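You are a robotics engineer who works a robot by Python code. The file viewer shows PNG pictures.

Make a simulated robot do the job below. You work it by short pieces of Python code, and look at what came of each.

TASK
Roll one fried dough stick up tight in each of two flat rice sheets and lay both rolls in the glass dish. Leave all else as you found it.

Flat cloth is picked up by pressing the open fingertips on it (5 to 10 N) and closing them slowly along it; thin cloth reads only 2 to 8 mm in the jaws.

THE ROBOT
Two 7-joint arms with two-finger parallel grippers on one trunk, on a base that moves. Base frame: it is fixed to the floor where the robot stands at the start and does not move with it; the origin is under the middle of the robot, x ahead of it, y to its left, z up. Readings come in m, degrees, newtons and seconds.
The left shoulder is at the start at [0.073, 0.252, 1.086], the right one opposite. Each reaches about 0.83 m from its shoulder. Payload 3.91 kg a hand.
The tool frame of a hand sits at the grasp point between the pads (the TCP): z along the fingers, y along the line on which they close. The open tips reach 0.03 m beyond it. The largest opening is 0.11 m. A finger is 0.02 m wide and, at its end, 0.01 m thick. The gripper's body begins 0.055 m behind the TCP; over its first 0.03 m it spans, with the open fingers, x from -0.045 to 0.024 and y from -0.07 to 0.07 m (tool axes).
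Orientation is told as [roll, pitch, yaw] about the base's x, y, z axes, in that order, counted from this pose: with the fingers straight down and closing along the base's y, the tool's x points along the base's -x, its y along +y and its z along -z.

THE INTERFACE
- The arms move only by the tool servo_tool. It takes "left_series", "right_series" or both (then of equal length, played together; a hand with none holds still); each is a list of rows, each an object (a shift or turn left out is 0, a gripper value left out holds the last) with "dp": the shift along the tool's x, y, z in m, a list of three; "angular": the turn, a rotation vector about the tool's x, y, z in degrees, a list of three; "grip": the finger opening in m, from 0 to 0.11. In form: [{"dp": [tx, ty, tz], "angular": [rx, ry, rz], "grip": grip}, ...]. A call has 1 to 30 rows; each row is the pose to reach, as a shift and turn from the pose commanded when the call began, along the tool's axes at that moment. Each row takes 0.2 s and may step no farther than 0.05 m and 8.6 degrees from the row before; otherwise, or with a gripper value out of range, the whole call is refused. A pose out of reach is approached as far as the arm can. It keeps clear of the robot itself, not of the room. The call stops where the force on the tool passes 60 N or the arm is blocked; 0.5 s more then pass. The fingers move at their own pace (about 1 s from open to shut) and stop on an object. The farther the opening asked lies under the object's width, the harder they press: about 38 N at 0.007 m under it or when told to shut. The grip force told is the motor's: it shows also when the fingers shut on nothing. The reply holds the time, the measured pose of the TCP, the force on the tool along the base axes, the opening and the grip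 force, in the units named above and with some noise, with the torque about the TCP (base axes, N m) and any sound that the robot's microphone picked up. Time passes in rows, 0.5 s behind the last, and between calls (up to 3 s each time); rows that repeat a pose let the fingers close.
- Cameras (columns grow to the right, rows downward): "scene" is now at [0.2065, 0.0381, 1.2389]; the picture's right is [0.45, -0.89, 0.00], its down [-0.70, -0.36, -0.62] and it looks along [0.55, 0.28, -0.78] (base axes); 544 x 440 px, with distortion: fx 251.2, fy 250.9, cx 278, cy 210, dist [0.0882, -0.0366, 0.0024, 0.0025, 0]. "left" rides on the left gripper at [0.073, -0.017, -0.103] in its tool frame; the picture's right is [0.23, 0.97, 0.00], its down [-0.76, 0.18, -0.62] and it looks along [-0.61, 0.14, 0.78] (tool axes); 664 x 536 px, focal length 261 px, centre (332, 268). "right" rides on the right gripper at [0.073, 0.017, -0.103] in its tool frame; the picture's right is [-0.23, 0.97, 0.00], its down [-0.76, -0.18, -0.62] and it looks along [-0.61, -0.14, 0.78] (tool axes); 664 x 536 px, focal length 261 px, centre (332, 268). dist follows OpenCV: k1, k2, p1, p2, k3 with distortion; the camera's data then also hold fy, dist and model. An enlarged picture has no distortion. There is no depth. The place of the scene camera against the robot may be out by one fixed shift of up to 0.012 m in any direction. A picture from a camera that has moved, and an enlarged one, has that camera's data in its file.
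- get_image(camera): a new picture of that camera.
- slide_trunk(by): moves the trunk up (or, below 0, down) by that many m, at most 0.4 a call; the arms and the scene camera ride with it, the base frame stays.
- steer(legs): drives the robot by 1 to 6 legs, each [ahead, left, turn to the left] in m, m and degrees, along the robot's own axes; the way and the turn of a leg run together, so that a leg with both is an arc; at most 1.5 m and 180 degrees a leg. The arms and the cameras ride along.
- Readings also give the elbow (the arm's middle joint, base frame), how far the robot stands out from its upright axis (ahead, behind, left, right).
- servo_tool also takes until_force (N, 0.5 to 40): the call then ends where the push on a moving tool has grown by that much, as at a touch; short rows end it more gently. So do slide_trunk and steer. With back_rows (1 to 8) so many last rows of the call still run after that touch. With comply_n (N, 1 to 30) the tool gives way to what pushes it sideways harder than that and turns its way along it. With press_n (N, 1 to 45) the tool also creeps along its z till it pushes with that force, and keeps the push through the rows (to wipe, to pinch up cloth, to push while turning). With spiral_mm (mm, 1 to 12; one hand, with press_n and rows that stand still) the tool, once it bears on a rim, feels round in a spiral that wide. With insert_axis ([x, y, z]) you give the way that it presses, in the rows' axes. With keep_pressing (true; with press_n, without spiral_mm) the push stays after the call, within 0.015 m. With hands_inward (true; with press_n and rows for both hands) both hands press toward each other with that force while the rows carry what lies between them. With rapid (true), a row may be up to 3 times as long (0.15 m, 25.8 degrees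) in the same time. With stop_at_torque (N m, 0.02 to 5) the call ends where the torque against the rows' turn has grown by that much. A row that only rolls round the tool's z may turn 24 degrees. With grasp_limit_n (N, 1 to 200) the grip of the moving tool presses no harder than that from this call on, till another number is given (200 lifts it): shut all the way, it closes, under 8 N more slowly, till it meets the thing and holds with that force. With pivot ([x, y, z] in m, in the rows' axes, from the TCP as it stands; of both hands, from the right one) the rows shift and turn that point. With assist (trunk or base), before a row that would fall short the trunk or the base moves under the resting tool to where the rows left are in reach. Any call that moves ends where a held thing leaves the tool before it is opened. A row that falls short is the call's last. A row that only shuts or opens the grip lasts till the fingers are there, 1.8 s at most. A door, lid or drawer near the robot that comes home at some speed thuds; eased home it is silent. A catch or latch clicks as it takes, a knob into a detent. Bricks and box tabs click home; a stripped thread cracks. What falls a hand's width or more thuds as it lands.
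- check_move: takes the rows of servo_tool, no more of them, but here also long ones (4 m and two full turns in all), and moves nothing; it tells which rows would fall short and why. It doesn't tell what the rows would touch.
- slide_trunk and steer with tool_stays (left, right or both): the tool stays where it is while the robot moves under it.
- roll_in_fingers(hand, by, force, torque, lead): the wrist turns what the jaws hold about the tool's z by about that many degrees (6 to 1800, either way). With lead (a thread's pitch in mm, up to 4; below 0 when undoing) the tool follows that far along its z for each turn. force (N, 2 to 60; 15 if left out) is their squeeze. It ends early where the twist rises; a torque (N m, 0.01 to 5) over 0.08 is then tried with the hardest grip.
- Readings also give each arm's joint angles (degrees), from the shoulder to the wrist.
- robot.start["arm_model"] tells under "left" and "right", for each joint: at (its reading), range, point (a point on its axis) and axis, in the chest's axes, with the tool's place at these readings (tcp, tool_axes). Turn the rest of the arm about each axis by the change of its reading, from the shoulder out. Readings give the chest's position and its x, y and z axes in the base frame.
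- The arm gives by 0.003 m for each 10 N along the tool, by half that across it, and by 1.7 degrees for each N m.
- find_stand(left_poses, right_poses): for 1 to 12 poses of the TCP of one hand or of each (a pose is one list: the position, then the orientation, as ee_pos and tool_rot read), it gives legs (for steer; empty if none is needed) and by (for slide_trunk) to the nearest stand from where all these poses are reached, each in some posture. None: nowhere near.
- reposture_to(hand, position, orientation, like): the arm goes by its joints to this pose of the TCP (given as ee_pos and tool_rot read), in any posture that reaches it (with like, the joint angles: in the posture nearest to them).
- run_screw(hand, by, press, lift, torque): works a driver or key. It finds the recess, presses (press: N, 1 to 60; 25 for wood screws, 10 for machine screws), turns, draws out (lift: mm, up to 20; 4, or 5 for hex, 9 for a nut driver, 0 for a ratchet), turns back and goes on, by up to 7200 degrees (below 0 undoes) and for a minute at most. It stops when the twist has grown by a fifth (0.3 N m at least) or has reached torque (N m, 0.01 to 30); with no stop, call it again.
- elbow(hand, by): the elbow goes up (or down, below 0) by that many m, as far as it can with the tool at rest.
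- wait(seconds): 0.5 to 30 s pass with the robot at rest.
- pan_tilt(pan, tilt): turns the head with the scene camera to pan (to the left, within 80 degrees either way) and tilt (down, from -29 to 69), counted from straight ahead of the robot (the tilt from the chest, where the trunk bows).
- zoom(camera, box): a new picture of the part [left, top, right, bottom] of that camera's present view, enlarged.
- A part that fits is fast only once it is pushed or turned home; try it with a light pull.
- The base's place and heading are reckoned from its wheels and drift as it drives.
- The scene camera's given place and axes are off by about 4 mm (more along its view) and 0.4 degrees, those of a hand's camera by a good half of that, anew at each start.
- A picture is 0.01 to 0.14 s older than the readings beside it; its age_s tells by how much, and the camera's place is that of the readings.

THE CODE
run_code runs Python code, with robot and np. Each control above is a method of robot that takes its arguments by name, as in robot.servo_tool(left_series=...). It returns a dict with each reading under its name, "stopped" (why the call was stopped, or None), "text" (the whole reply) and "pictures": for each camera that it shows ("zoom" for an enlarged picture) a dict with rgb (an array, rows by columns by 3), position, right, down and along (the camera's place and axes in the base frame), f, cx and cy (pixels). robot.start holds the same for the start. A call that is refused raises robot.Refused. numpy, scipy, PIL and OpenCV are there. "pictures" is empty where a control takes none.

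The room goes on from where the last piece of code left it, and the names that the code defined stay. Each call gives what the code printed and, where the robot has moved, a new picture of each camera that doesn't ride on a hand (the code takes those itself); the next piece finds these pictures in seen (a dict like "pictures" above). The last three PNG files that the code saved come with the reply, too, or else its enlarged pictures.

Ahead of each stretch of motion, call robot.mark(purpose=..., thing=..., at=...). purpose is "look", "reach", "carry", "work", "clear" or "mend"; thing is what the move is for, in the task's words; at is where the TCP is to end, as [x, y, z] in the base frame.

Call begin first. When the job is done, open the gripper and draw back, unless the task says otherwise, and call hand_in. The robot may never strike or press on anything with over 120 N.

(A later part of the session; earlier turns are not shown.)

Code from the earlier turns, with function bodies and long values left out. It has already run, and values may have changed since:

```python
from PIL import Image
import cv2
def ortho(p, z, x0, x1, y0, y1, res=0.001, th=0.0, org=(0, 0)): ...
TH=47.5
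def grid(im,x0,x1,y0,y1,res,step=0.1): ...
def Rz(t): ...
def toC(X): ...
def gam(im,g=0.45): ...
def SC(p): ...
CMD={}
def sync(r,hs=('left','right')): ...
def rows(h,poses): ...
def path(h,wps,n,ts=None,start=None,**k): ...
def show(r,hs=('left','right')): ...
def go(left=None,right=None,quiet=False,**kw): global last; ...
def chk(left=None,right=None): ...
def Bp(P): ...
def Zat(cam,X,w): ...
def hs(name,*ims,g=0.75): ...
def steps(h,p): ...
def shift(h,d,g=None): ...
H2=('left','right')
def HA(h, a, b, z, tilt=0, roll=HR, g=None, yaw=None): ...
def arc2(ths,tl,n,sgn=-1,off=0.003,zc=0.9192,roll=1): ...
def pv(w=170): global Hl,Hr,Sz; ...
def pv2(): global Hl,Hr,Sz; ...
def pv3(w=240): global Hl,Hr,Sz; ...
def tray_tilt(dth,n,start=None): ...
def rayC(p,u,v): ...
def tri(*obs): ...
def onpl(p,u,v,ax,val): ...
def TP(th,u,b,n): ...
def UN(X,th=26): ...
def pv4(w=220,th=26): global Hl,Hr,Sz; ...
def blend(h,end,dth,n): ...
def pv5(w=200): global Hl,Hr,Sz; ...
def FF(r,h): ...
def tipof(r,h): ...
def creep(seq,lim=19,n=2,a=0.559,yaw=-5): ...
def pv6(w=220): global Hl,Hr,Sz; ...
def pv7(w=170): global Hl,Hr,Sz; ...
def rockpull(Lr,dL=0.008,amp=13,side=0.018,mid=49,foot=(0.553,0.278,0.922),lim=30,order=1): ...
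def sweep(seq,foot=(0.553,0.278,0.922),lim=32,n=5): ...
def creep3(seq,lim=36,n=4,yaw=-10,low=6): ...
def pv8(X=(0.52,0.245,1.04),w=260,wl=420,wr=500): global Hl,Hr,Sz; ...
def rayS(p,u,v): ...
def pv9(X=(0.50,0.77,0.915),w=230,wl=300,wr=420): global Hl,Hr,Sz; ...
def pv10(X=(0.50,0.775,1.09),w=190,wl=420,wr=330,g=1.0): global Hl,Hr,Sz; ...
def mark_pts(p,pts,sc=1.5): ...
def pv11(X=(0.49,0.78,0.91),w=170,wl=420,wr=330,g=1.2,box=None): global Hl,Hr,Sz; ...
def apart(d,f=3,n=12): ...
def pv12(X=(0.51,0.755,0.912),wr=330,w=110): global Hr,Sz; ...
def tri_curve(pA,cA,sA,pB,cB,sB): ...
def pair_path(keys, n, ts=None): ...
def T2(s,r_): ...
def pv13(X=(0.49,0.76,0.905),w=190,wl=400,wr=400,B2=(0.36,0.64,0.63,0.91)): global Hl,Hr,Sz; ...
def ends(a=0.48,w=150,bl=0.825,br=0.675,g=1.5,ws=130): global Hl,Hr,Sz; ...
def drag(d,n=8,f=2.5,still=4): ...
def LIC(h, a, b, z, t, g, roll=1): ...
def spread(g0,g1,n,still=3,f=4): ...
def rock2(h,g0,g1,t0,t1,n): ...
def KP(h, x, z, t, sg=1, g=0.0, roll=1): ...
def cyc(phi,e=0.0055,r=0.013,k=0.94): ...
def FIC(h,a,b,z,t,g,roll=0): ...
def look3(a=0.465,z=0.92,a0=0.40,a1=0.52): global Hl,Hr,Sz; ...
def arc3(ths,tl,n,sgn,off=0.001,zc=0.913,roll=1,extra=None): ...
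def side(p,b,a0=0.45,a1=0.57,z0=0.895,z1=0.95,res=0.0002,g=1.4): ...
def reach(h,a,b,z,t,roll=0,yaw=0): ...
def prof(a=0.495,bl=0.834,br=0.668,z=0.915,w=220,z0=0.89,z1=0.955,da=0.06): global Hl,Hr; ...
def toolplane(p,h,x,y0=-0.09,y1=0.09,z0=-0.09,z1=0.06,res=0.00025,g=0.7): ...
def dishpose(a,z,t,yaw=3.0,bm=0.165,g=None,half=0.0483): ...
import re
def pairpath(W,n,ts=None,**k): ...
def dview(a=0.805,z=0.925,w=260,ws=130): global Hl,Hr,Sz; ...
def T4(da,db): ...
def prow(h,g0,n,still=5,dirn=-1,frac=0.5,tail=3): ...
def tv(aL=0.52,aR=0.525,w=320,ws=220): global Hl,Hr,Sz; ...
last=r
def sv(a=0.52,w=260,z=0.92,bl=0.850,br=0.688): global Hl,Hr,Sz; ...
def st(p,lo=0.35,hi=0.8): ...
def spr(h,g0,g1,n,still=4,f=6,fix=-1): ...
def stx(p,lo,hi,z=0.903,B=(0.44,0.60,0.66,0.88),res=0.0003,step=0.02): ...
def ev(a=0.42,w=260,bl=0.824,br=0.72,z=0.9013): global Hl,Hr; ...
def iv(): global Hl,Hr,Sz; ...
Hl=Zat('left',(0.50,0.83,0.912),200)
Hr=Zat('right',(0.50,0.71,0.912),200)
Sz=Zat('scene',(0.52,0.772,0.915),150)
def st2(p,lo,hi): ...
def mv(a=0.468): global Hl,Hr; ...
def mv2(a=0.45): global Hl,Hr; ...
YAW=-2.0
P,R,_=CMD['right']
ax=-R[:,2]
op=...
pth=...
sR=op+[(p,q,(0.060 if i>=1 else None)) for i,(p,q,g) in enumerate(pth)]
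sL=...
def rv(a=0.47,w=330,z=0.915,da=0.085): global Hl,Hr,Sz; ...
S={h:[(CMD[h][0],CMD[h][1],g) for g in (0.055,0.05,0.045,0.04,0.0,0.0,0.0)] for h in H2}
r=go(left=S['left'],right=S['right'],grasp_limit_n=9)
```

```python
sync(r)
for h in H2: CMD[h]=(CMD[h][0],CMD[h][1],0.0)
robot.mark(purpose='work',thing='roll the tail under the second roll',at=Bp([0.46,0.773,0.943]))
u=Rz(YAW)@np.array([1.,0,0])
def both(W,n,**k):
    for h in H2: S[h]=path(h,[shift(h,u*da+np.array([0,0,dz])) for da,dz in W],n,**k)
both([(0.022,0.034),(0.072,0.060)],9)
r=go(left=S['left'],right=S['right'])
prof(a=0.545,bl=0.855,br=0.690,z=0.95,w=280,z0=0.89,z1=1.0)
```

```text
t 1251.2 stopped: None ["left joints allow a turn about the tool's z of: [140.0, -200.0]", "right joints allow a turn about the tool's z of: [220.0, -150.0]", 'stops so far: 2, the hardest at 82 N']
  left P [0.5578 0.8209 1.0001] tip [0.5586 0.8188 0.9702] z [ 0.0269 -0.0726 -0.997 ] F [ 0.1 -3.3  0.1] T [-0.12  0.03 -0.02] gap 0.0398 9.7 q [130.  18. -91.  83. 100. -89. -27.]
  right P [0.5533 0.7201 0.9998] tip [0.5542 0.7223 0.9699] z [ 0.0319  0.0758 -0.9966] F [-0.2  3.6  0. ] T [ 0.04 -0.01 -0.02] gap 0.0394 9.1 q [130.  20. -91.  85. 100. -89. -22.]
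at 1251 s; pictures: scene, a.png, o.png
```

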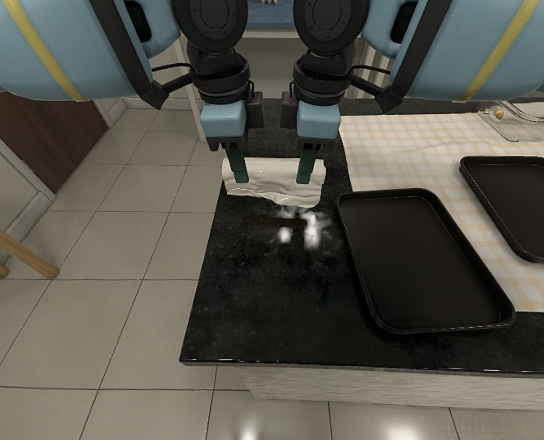

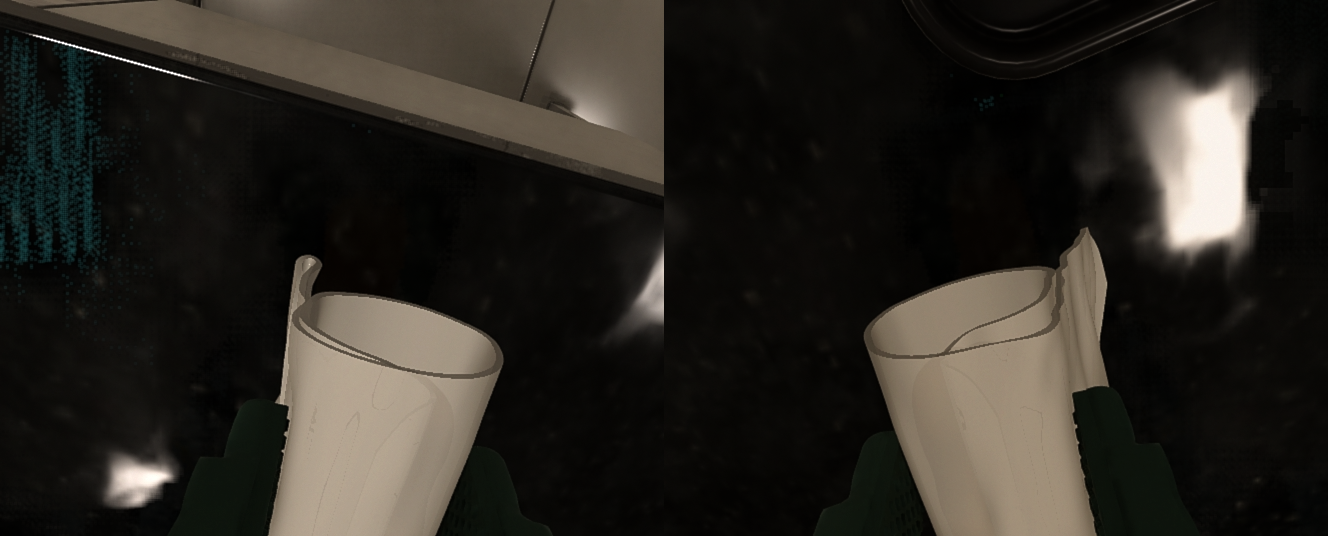

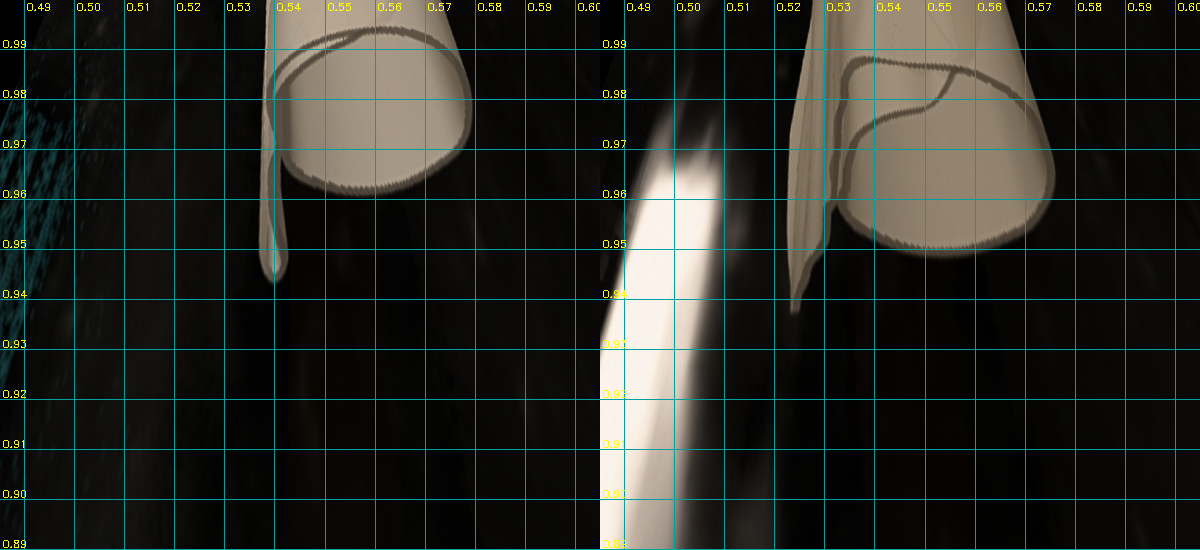

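```python
Sz=Zat('scene',(0.535,0.772,0.94),130)
Image.fromarray(cv2.resize(st2(Sz,0.1,0.8),None,fx=1.6,fy=1.6,interpolation=cv2.INTER_CUBIC)).save('b.png')
for h,sg in (('left',-1),('right',1)):
    S[h]=path(h,[shift(h,u*da+np.array([0,sg*0.0006,dz])) for da,dz in [(-0.022,-0.013),(-0.055,-0.033),(-0.085,-0.048),(-0.105,-0.0535)]],16)
chk(left=S['left'],right=S['right'])
r=go(left=S['left'],right=S['right'])
prof(a=0.465,bl=0.855,br=0.690,z=0.915,w=260,z0=0.89,z1=0.96)
```

```text
every row is in reach
t 1254.7 stopped: None ["left joints allow a turn about the tool's z of: [160.0, -180.0]", "right joints allow a turn about the tool's z of: [170.0, -170.0]", 'stops so far: 2, the hardest at 82 N']
  left P [0.4524 0.8243 0.9438] tip [0.4532 0.8222 0.9139] z [ 0.0287 -0.0692 -0.9972] F [ 0.4 -0.2 -0.4] T [ 0.01 -0.01  0.04] gap 0.0398 9.9 q [128.  25. -95. 110.  96. -82.  -8.]
  right P [0.4493 0.7236 0.9449] tip [0.4503 0.7257 0.915 ] z [ 0.0338  0.0721 -0.9968] F [-0.7 -0.3  0. ] T [-0.04 -0.02  0.03] gap 0.0394 9.9 q [127.  25. -93. 111.  95. -83.  -2.]
at 1255 s; pictures: scene, b.png, a.png, o.png
```

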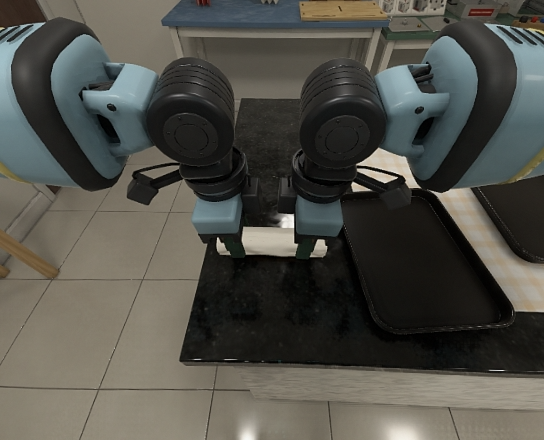

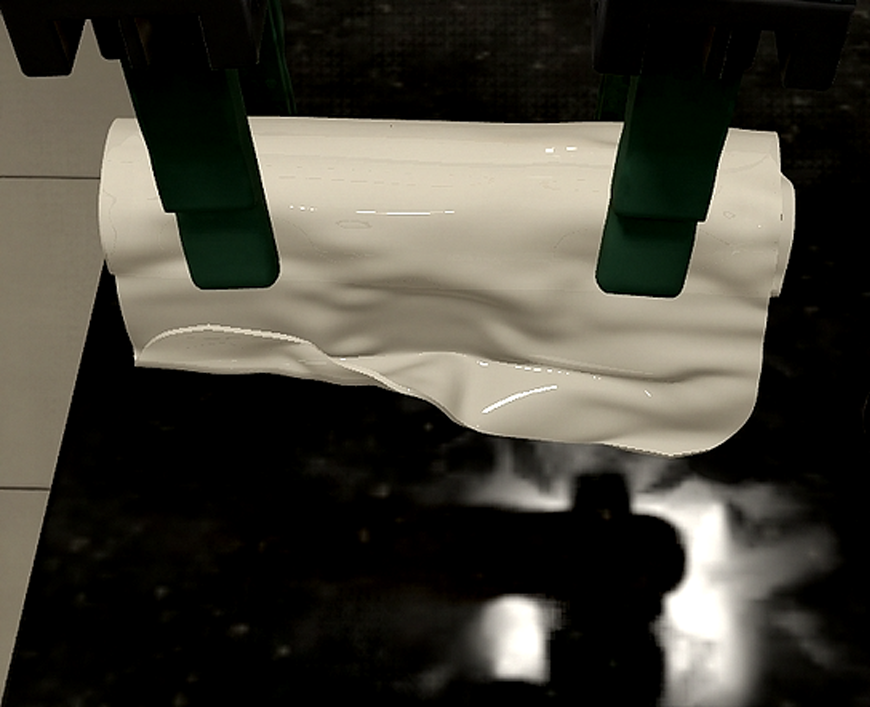

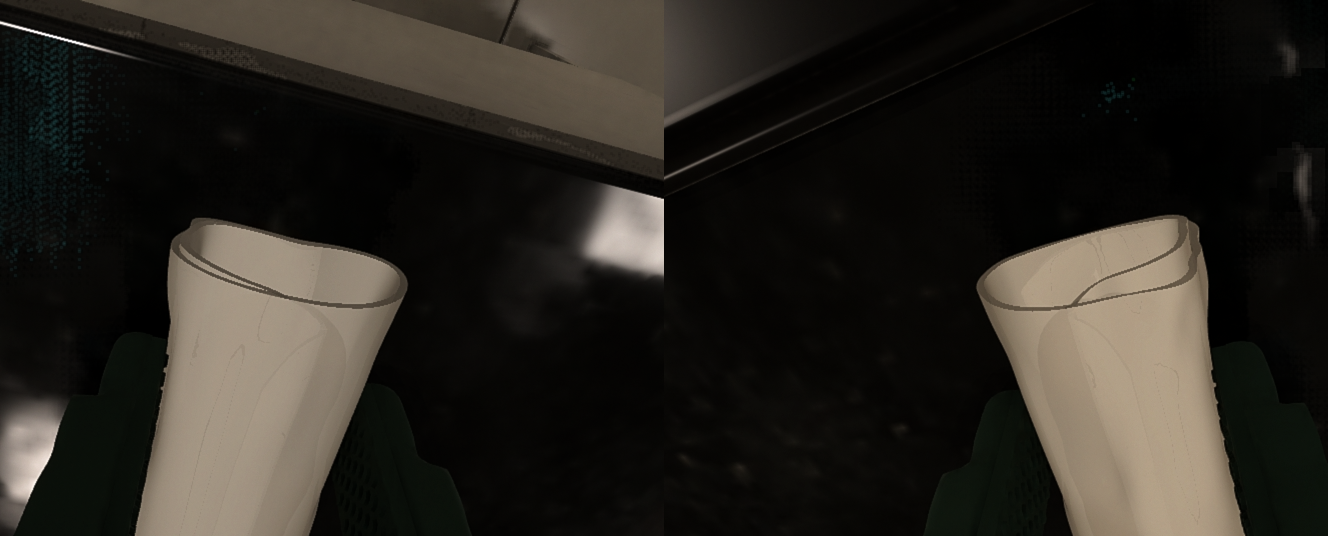

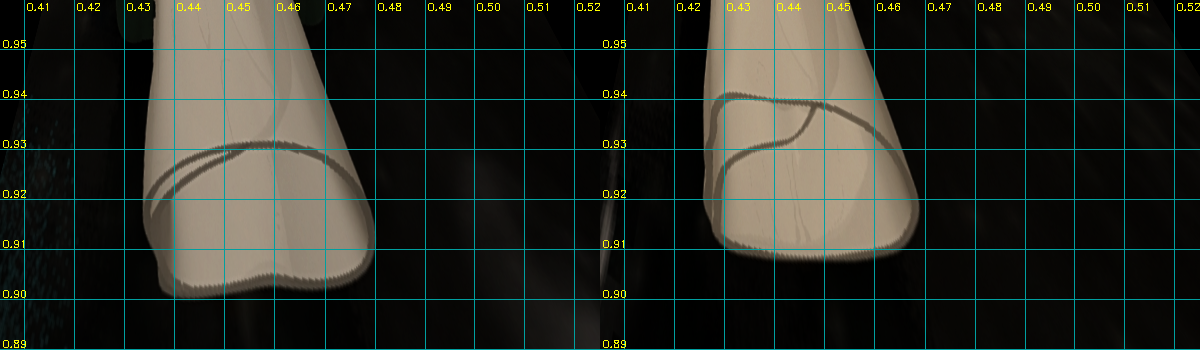

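```python
sync(r)
dz=[0.001*i for i in range(1,8)]
r=go(left=[shift('left',[0,0,-d]) for d in dz],right=[shift('right',[0,0,-d-0.001]) for d in dz],until_force=3)
def robpose():
    l=[x for x in last['text'].split('\n') if x.startswith('robot x')][0];v=[float(t) for t in re.findall(r'-?[\d.]+',l.split(':')[1])]
    return toC([v[0],v[1],0]),v[2]-TH
def reach_from(h,pose,a,b,phi):
    P0,h0=robpose();Q=Rz(h0-phi)
    P,R,g=pose;p=(P0+Q@(P-np.array([a,b,0])),Q@R,None)
    tx=robot.check_move(**{h+'_series':rows(h,[p])})['text']
    return 'ok' if 'short' not in tx else tx.split('(')[1][:70]
print(robpose())
for phi in (15,20,25,30):
    for b in (0.32,0.37,0.42):
        print(phi,b,[reach_from('right',HA('right',0.760,0.163,z,tilt=t,roll=0,yaw=3),0.008,b,phi)[:60] for z,t in ((0.915,0),(1.0,0))])
```

```text
t 1256.1 stopped: stopped in row 5 (right hand): the force on the tool changed by as much as was asked; the commanded pose now lies on the row's line, as far along as the tool got ["left joints allow a turn about the tool's z of: [160.0, -180.0]", "right joints allow a turn about the tool's z of: [170.0, -170.0]", 'stops so far: 2, the hardest at 82 N', "stopped in row 5 (right hand): the force on the tool changed by as much as was asked; the commanded pose now lies on the row's line, as far along as the tool got"]
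  left P [0.452  0.8251 0.9411] tip [0.4528 0.8231 0.9112] z [ 0.0287 -0.0692 -0.9972] F [ 0.7  0.1 -0.2] T [0.   0.01 0.01] gap 0.0398 9.5 q [128.  25. -95. 110.  96. -82.  -8.]
  right P [0.4487 0.7229 0.9427] tip [0.4497 0.7251 0.9128] z [ 0.0339  0.0721 -0.9968] F [0.9 0.6 2.3] T [ 0.01  0.01 -0.06] gap 0.0394 8.8 q [126.  25. -94. 111.  94. -83.  -2.]
(array([0.0027, 0.7736, 0.    ]), 0.10000000000000142)
15 0.32 ['ok', 'ok']
15 0.37 ['ok', 'ok']
15 0.42 ['ok', 'ok']
20 0.32 ['ok', 'ok']
20 0.37 ['ok', 'ok']
20 0.42 ['ok', 'ok']
25 0.32 ['ok', 'ok']
25 0.37 ['ok', 'ok']
25 0.42 ['ok', 'ok']
30 0.32 ['ok', 'ok']
30 0.37 ['ok', 'ok']
30 0.42 ['ok', 'ok']
at 1256 s; pictures: scene
```

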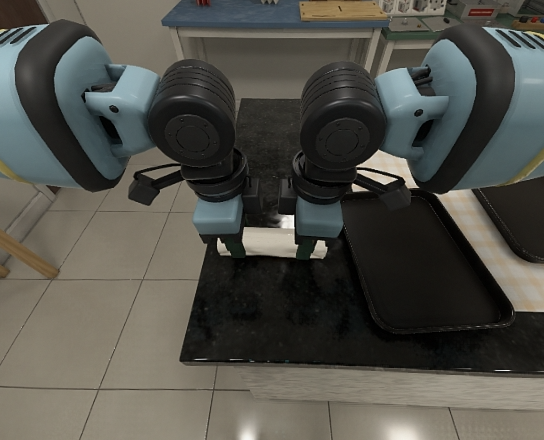

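```python
robot.mark(purpose='reach',thing='middle of the second roll',at=Bp([0.451,0.773,0.94]))
PL_,RL,_=CMD['left'];PR,RR,_=CMD['right']
opL=[(PL_+[0,0,-0.0015],RL,None),(PL_+[0,0,-0.002],RL,None),(PL_+[0,0,-0.001],RL,0.047),(PL_,RL,0.054)]
opR=[(PR+[0,0,-0.0005],RR,None),(PR+[0,0,-0.0005],RR,None),(PR,RR,0.047),(PR,RR,0.054)]
sL=opL+[(p,q,None) for p,q,g in path('left',[HA('left',0.453,0.84,0.94,tilt=-2,roll=4),HA('left',0.44,0.91,0.99,tilt=-1,roll=3),HA('left',0.42,0.97,1.04,tilt=0,roll=2)],10,start=opL[-1])]
sR=opR+[(PR,RR,None)]*3+[(p,q,None) for p,q,g in path('right',[HA('right',0.4512,0.773,0.9115,tilt=0,roll=0)],7,start=opR[-1])]
print([round(a[0][1]-b[0][1],3) for a,b in zip(sL,sR)]);chk(left=sL,right=sR)
r=go(left=sL,right=sR)
Hr=Zat('right',(0.452,0.75,0.915),420);Hl=Zat('left',(0.452,0.80,0.915),150);hs('a.png',Hl,Hr,g=1.3)
Sz=Zat('scene',(0.452,0.772,0.915),150);hs('b.png',cv2.resize(Sz['rgb'],None,fx=1.7,fy=1.7,interpolation=cv2.INTER_CUBIC),g=1.3)
Bq=(0.41,0.50,0.675,0.87)
Image.fromarray(np.hstack([stx(p,0.0,0.85,z=0.916,B=Bq,res=0.00028,step=0.01) for p in (Sz,Hr)])).save('c.png')
```

```text
[np.float64(0.102), np.float64(0.102), np.float64(0.102), np.float64(0.102), np.float64(0.105), np.float64(0.113), np.float64(0.129), np.float64(0.149), np.float64(0.164), np.float64(0.176), np.float64(0.187), np.float64(0.194), np.float64(0.197), np.float64(0.198)]
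every row is in reach
t 1259.3 stopped: None ["left joints allow a turn about the tool's z of: [150.0, -200.0]", "right joints allow a turn about the tool's z of: [190.0, -170.0]", 'stops so far: 2, the hardest at 82 N']
  left P [0.421  0.9707 1.0706] tip [0.4209 0.9697 1.0406] z [-0.0013 -0.0349 -0.9994] F [0.3 0.6 0.6] T [0.02 0.01 0.02] gap 0.0541 0.0 q [141.  48. -87. 118. 113. -98. -20.]
  right P [0.4501 0.7721 0.9414] tip [0.45   0.7722 0.9114] z [-0.0017  0.0018 -1.    ] F [ 0.2 -0.1 -0.1] T [ 0.02 -0.02  0.03] gap 0.054 0.0 q [126.  14. -94. 102.  96. -87.  -1.]
at 1259 s; pictures: scene, a.png, b.png, c.png
```

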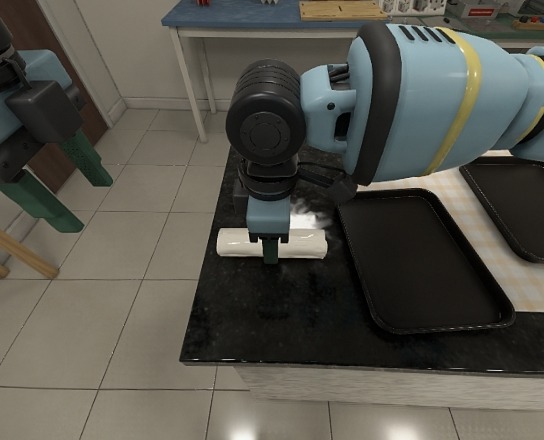

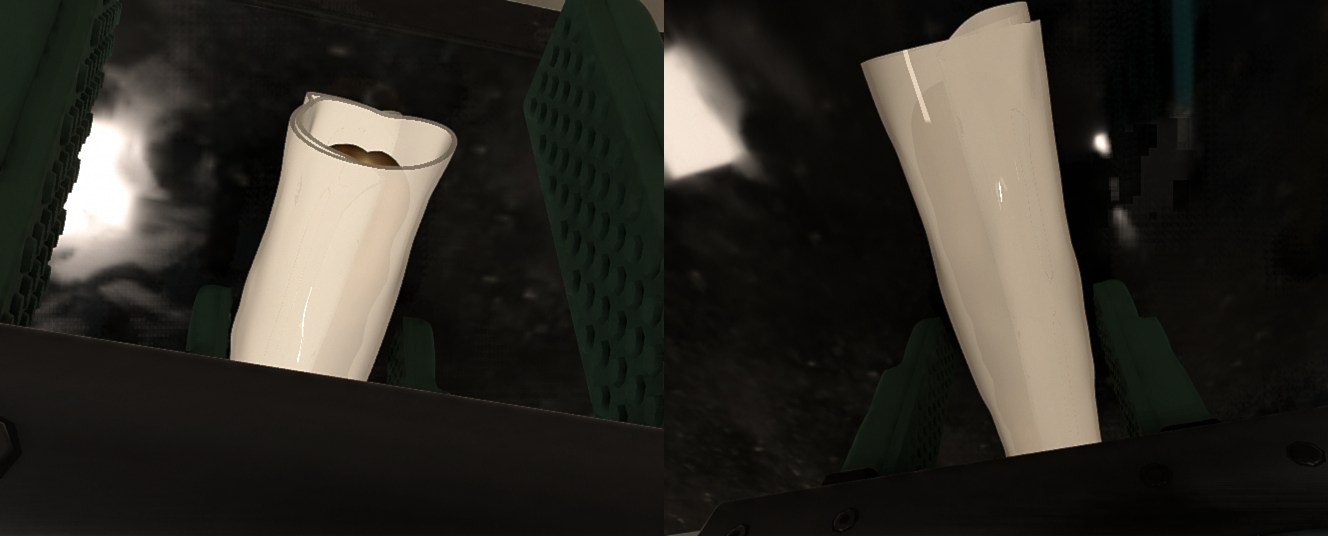

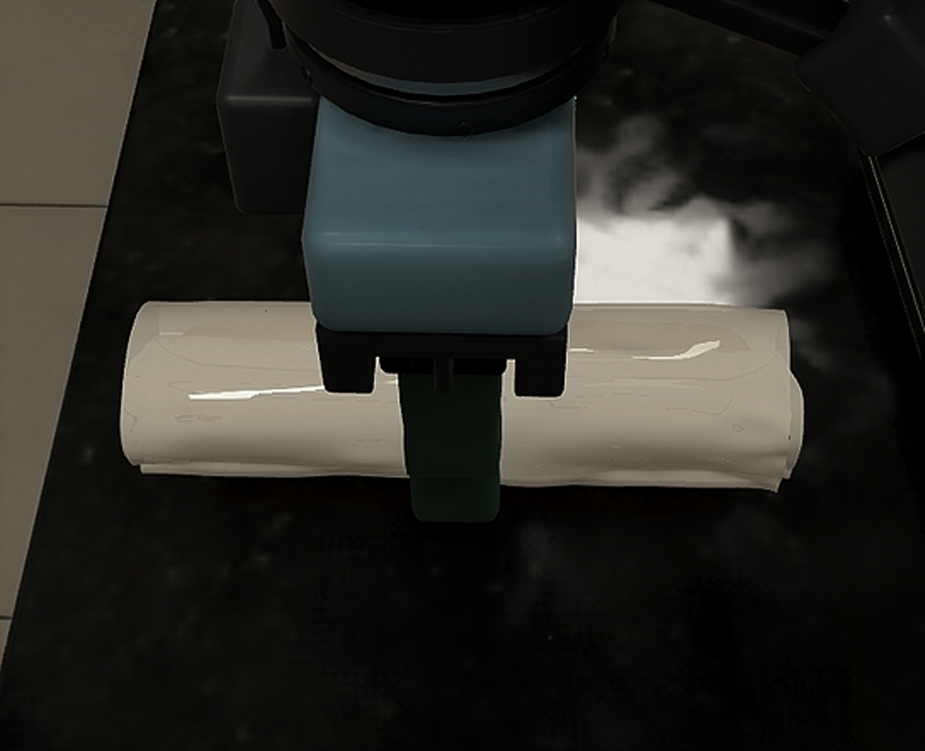

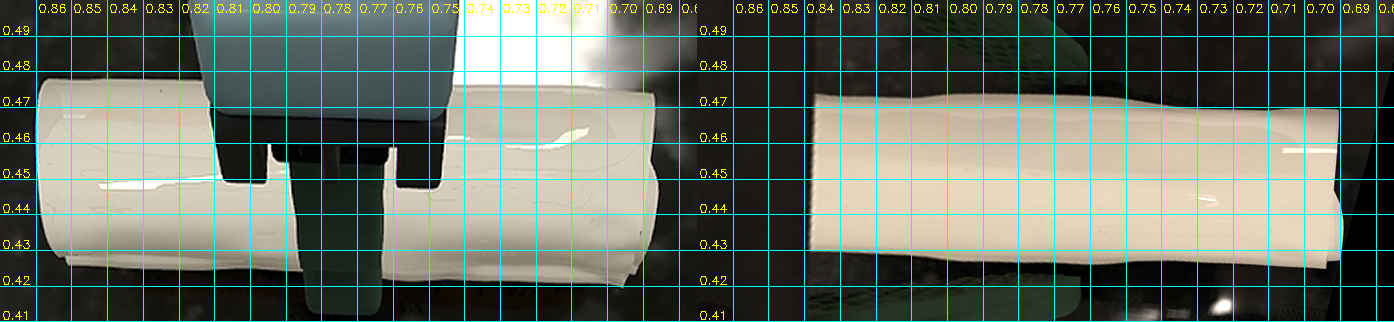

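```python
sync(r,['right']);P,R,_=CMD['right'];P=P+np.array([0.0005,0.001,-0.001])
r=go(right=[(P,R,g) for g in (0.049,0.044,0.0,0.0,0.0)],grasp_limit_n=10)
assert 0.034<r['right_finger_gap']<0.046
robot.mark(purpose='carry',thing='second roll to the glass dish',at=Bp([0.475,0.52,1.05]))
sR=path('right',[HA('right',0.451,0.772,0.945,tilt=0,roll=0),HA('right',0.46,0.69,1.0,tilt=0,roll=0,yaw=-7),HA('right',0.475,0.52,1.02,tilt=0,roll=0,yaw=-17)],18)
print(steps('right',sR));chk(right=sR)
r=go(right=sR)
Hr=Zat('right',(0.47,0.49,1.02),520);hs('a.png',Hr,g=1.2)
Sz=Zat('scene',(0.475,0.52,1.02),170);hs('b.png',cv2.resize(Sz['rgb'],None,fx=1.7,fy=1.7,interpolation=cv2.INTER_CUBIC),g=1.1)
```

```text
t 1261.2 stopped: None ["right joints allow a turn about the tool's z of: [190.0, -170.0]", 'stops so far: 2, the hardest at 82 N']
  right P [0.4512 0.7749 0.9411] tip [0.4512 0.775  0.9111] z [-0.0016  0.0035 -1.    ] F [-0.3  0.2  0.7] T [ 0.01  0.01 -0.04] gap 0.0398 9.7 q [126.  14. -94. 102.  96. -87.  -1.]
(np.float64(0.027800245136814915), np.float64(1.4876254342767246))
every row is in reach
t 1265.3 stopped: None ["right joints allow a turn about the tool's z of: [190.0, -160.0]", 'stops so far: 2, the hardest at 82 N']
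  right P [0.476  0.52   1.0503] tip [0.4761 0.5201 1.0203] z [ 0.0005  0.0017 -1.    ] F [ 0.5 -0.4 -0.9] T [-0.01  0.    0.03] gap 0.0398 9.2 q [ 136.   52.  -87.  109.  105. -102.  -14.]
at 1265 s; pictures: scene, a.png, b.png
```

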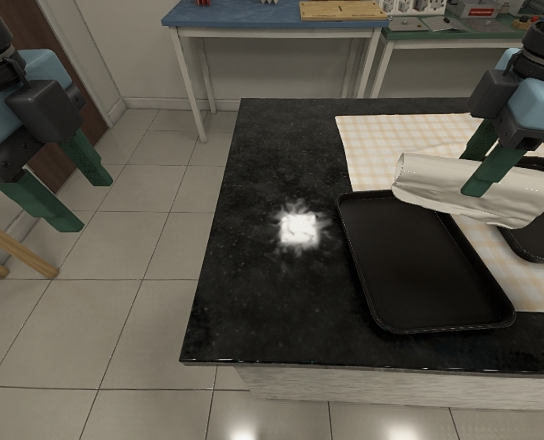

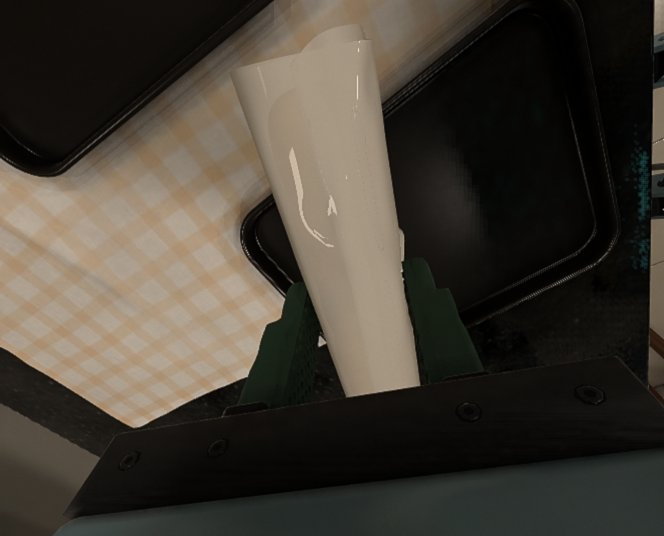

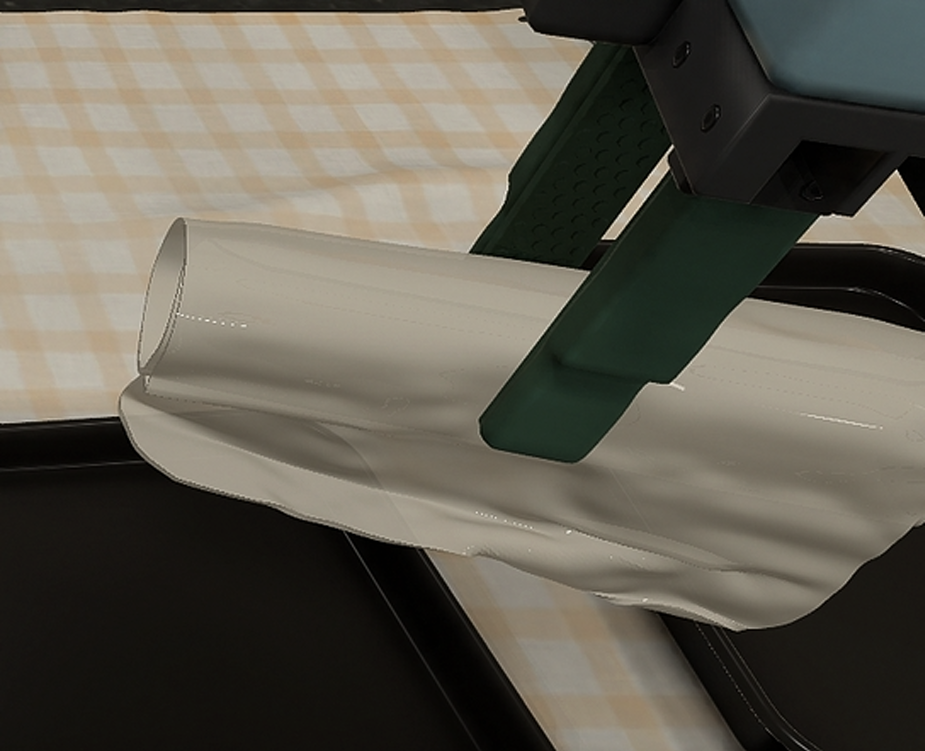

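```python
robot.mark(purpose='carry',thing='second roll to the glass dish',at=Bp([0.54,0.29,1.05]))
r=robot.steer(legs=[[0.003,-0.404,0],[0,0,20]]);last=r;sync(r);show(r)
print(robpose())
ps=SC(robot.get_image(camera='scene')['pictures']['scene'])
Image.fromarray(gam(cv2.resize(ps['rgb'],None,fx=2,fy=2,interpolation=cv2.INTER_CUBIC),0.8)).save('a.png')
pl=robot.get_image(camera='left')['pictures']['left'];pr=robot.get_image(camera='right')['pictures']['right'];hs('b.png',pl,pr)
B2=(0.66,0.92,0.02,0.32);res=0.3/600
Image.fromarray(np.hstack([grid(gam(ortho(pr,z,*B2,res,TH),1.0),*B2,res,0.02) for z in (0.905,0.968)])).save('c.png')
```

```text
t 1284.0 stopped: None ['stops so far: 2, the hardest at 82 N']
  left P [0.3268 0.7076 1.072 ] tip [0.3271 0.7066 1.042 ] z [ 0.0108 -0.0332 -0.9994] F [ 0.8 -0.4  0.7] T [-0.01 -0.01  0.  ] gap 0.0541 0.0 q [141.  48. -87. 118. 113. -98. -20.]
  right P [0.5329 0.3037 1.0507] tip [0.5329 0.3037 1.0207] z [ 0.  0. -1.] F [-0.2  0.2 -0.9] T [-0.01  0.   -0.03] gap 0.0395 9.5 q [ 136.   52.  -87.  109.  105. -102.  -14.]
(array([0.0092, 0.3799, 0.    ]), 20.099999999999994)
at 1284 s; pictures: scene, a.png, b.png, c.png
```

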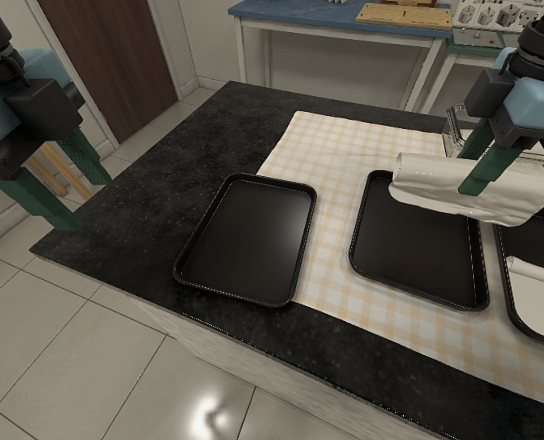

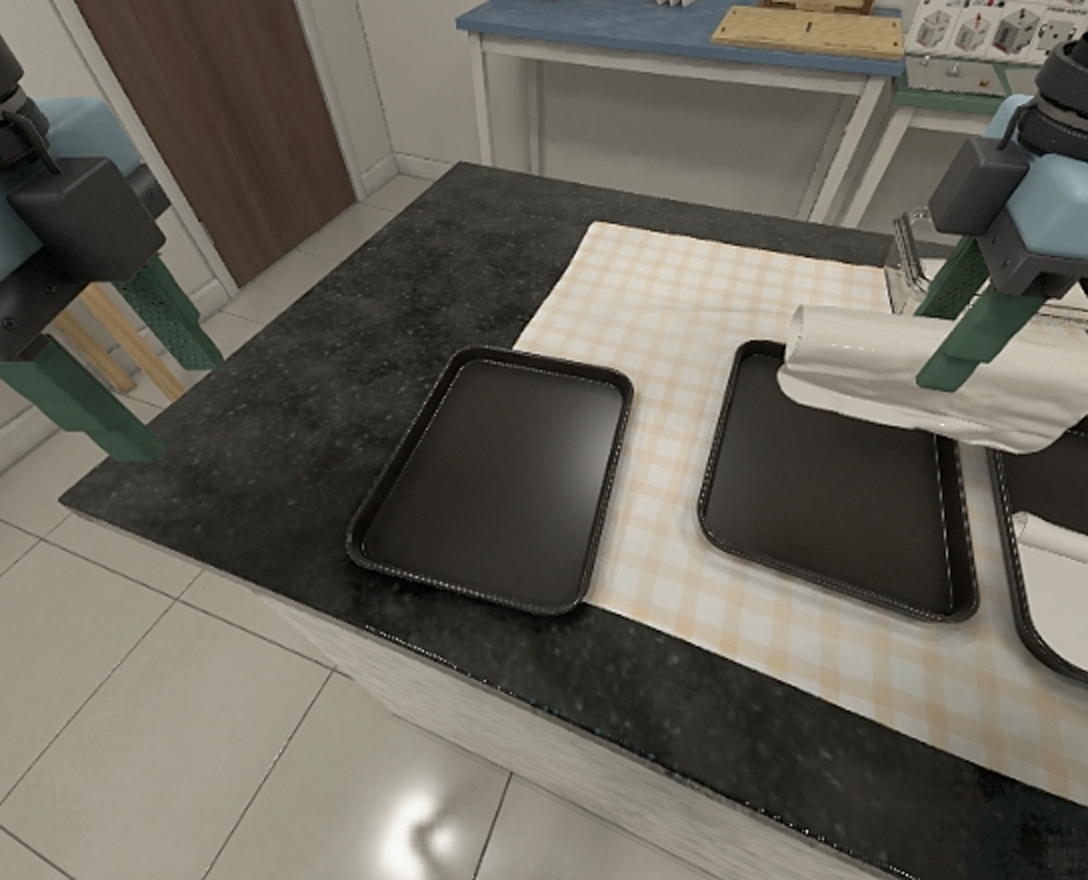

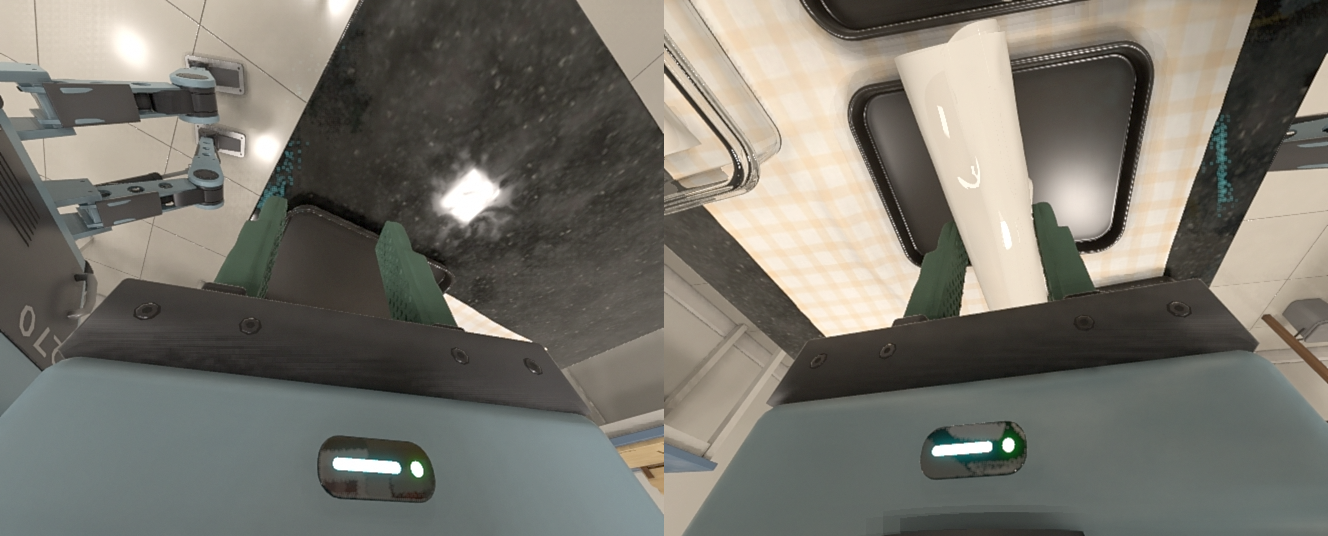

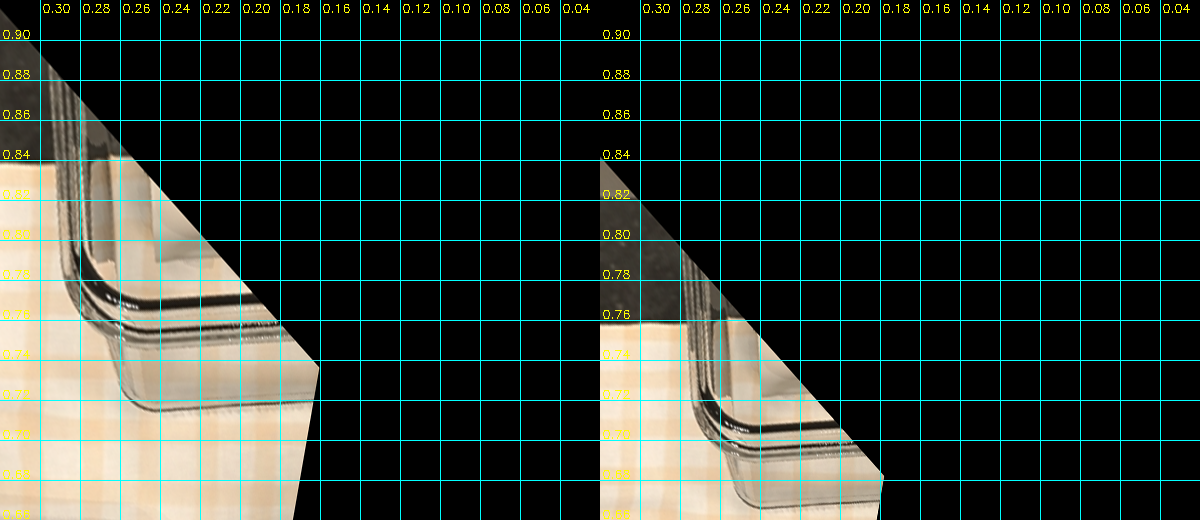

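```python
YAW=3.0
robot.mark(purpose='look',thing='glass dish',at=Bp(CMD['right'][0]))
r=robot.pan_tilt(pan=-36,tilt=42)
robot.mark(purpose='carry',thing='second roll into the glass dish',at=Bp([0.785,0.164,1.045]))
sR=path('right',[HA('right',0.65,0.225,1.04,tilt=0,roll=0),HA('right',0.76,0.167,1.037,tilt=0,roll=0),HA('right',0.784,0.164,1.018,tilt=0,roll=0)],16)
print(steps('right',sR));chk(right=sR)
chk(right=[HA('right',0.79,0.164,0.96,tilt=0,roll=0)]);chk(right=[HA('right',0.757,0.164,0.918,tilt=0,roll=0)])
r=go(right=sR)
def dv(w=150):
    global Hr,Sz
    Hr=robot.get_image(camera='right')['pictures']['right'];Sz=Zat('scene',(0.775,0.165,0.955),w)
    hs('a.png',Hr,g=1.0);hs('b.png',cv2.resize(Sz['rgb'],None,fx=2,fy=2,interpolation=cv2.INTER_CUBIC),g=1.0)
    B2=(0.68,0.88,0.03,0.30);res=0.27/640
    Image.fromarray(np.hstack([grid(gam(ortho(Hr,z,*B2,res,TH),1.0),*B2,res,0.02) for z in (0.915,0.968)])).save('c.png')
dv()
```

```text
(np.float64(0.027399675642095517), np.float64(0.06533196773243226))
every row is in reach
every row is in reach
every row is in reach
t 1289.2 stopped: None ["right joints allow a turn about the tool's z of: [250.0, -90.0]", 'stops so far: 2, the hardest at 82 N']
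  right P [0.7841 0.1649 1.0465] tip [0.7841 0.1649 1.0165] z [-0.0001  0.0017 -1.    ] F [ 0.2  0.5 -1.3] T [0.01 0.04 0.02] gap 0.0395 8.9 q [ 132.   32.  -90.   25.   89. -102.  -80.]
at 1289 s; pictures: scene, a.png, b.png, c.png
```

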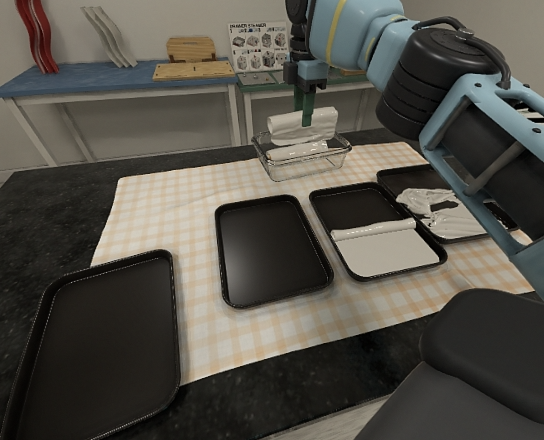

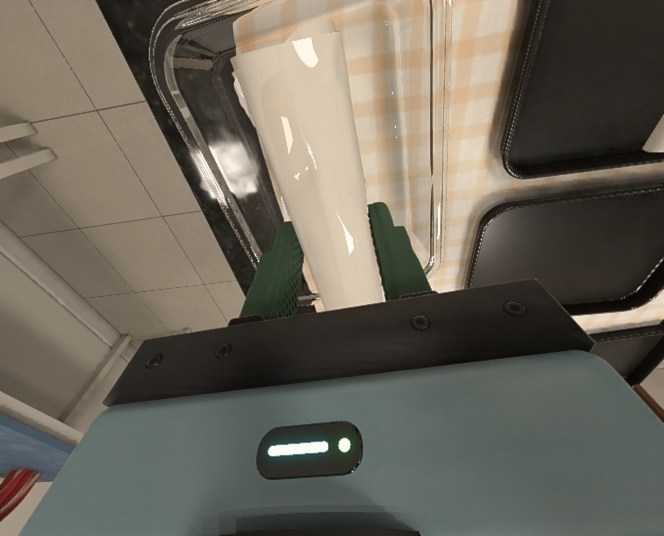

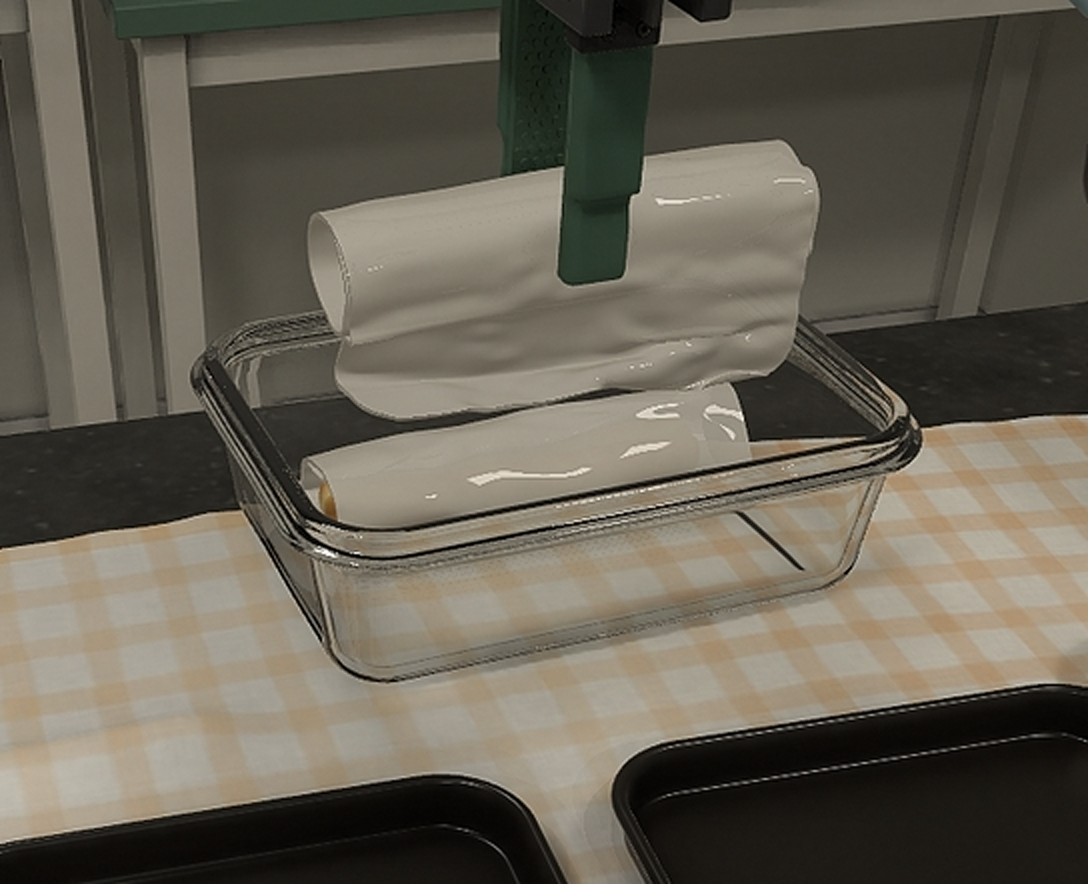

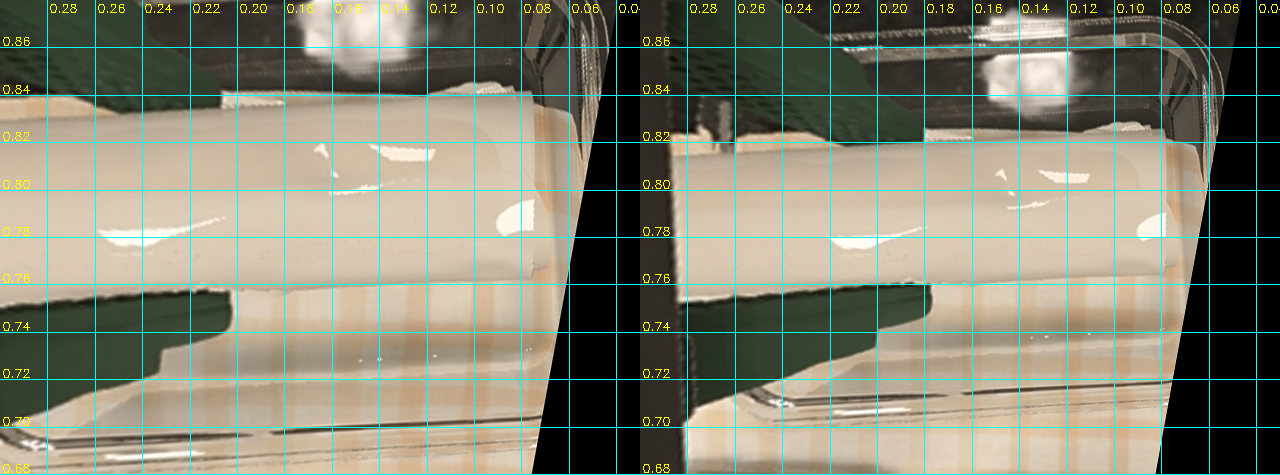

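```python
for uv in [(400,417),(560,402),(740,380)]:
    print(np.round(onpl(Sz,uv[0]/2,uv[1]/2,0,0.762),4))
print('fingertip',np.round(onpl(Sz,595/2,282/2,0,0.754),4))
sR=path('right',[HA('right',0.789,0.1635,0.985,tilt=0,roll=0),HA('right',0.791,0.1635,0.963,tilt=0,roll=0)],8)
chk(right=sR)
r=go(right=sR)
dv(w=130)
```

```text
[0.762  0.2236 0.9788]
[0.762  0.1669 0.976 ]
[0.762  0.1002 0.9747]
fingertip [0.754  0.1609 1.0209]
every row is in reach
t 1291.4 stopped: None ["right joints allow a turn about the tool's z of: [250.0, -90.0]", 'stops so far: 2, the hardest at 82 N']
  right P [0.7923 0.162  0.9927] tip [0.7923 0.162  0.9627] z [ 0.  0. -1.] F [ 0.2  0.3 -1.4] T [-0.03 -0.01 -0.04] gap 0.0395 9.1 q [126.  33. -88.  26.  88. -98. -79.]
at 1291 s; pictures: scene, a.png, b.png, c.png
```

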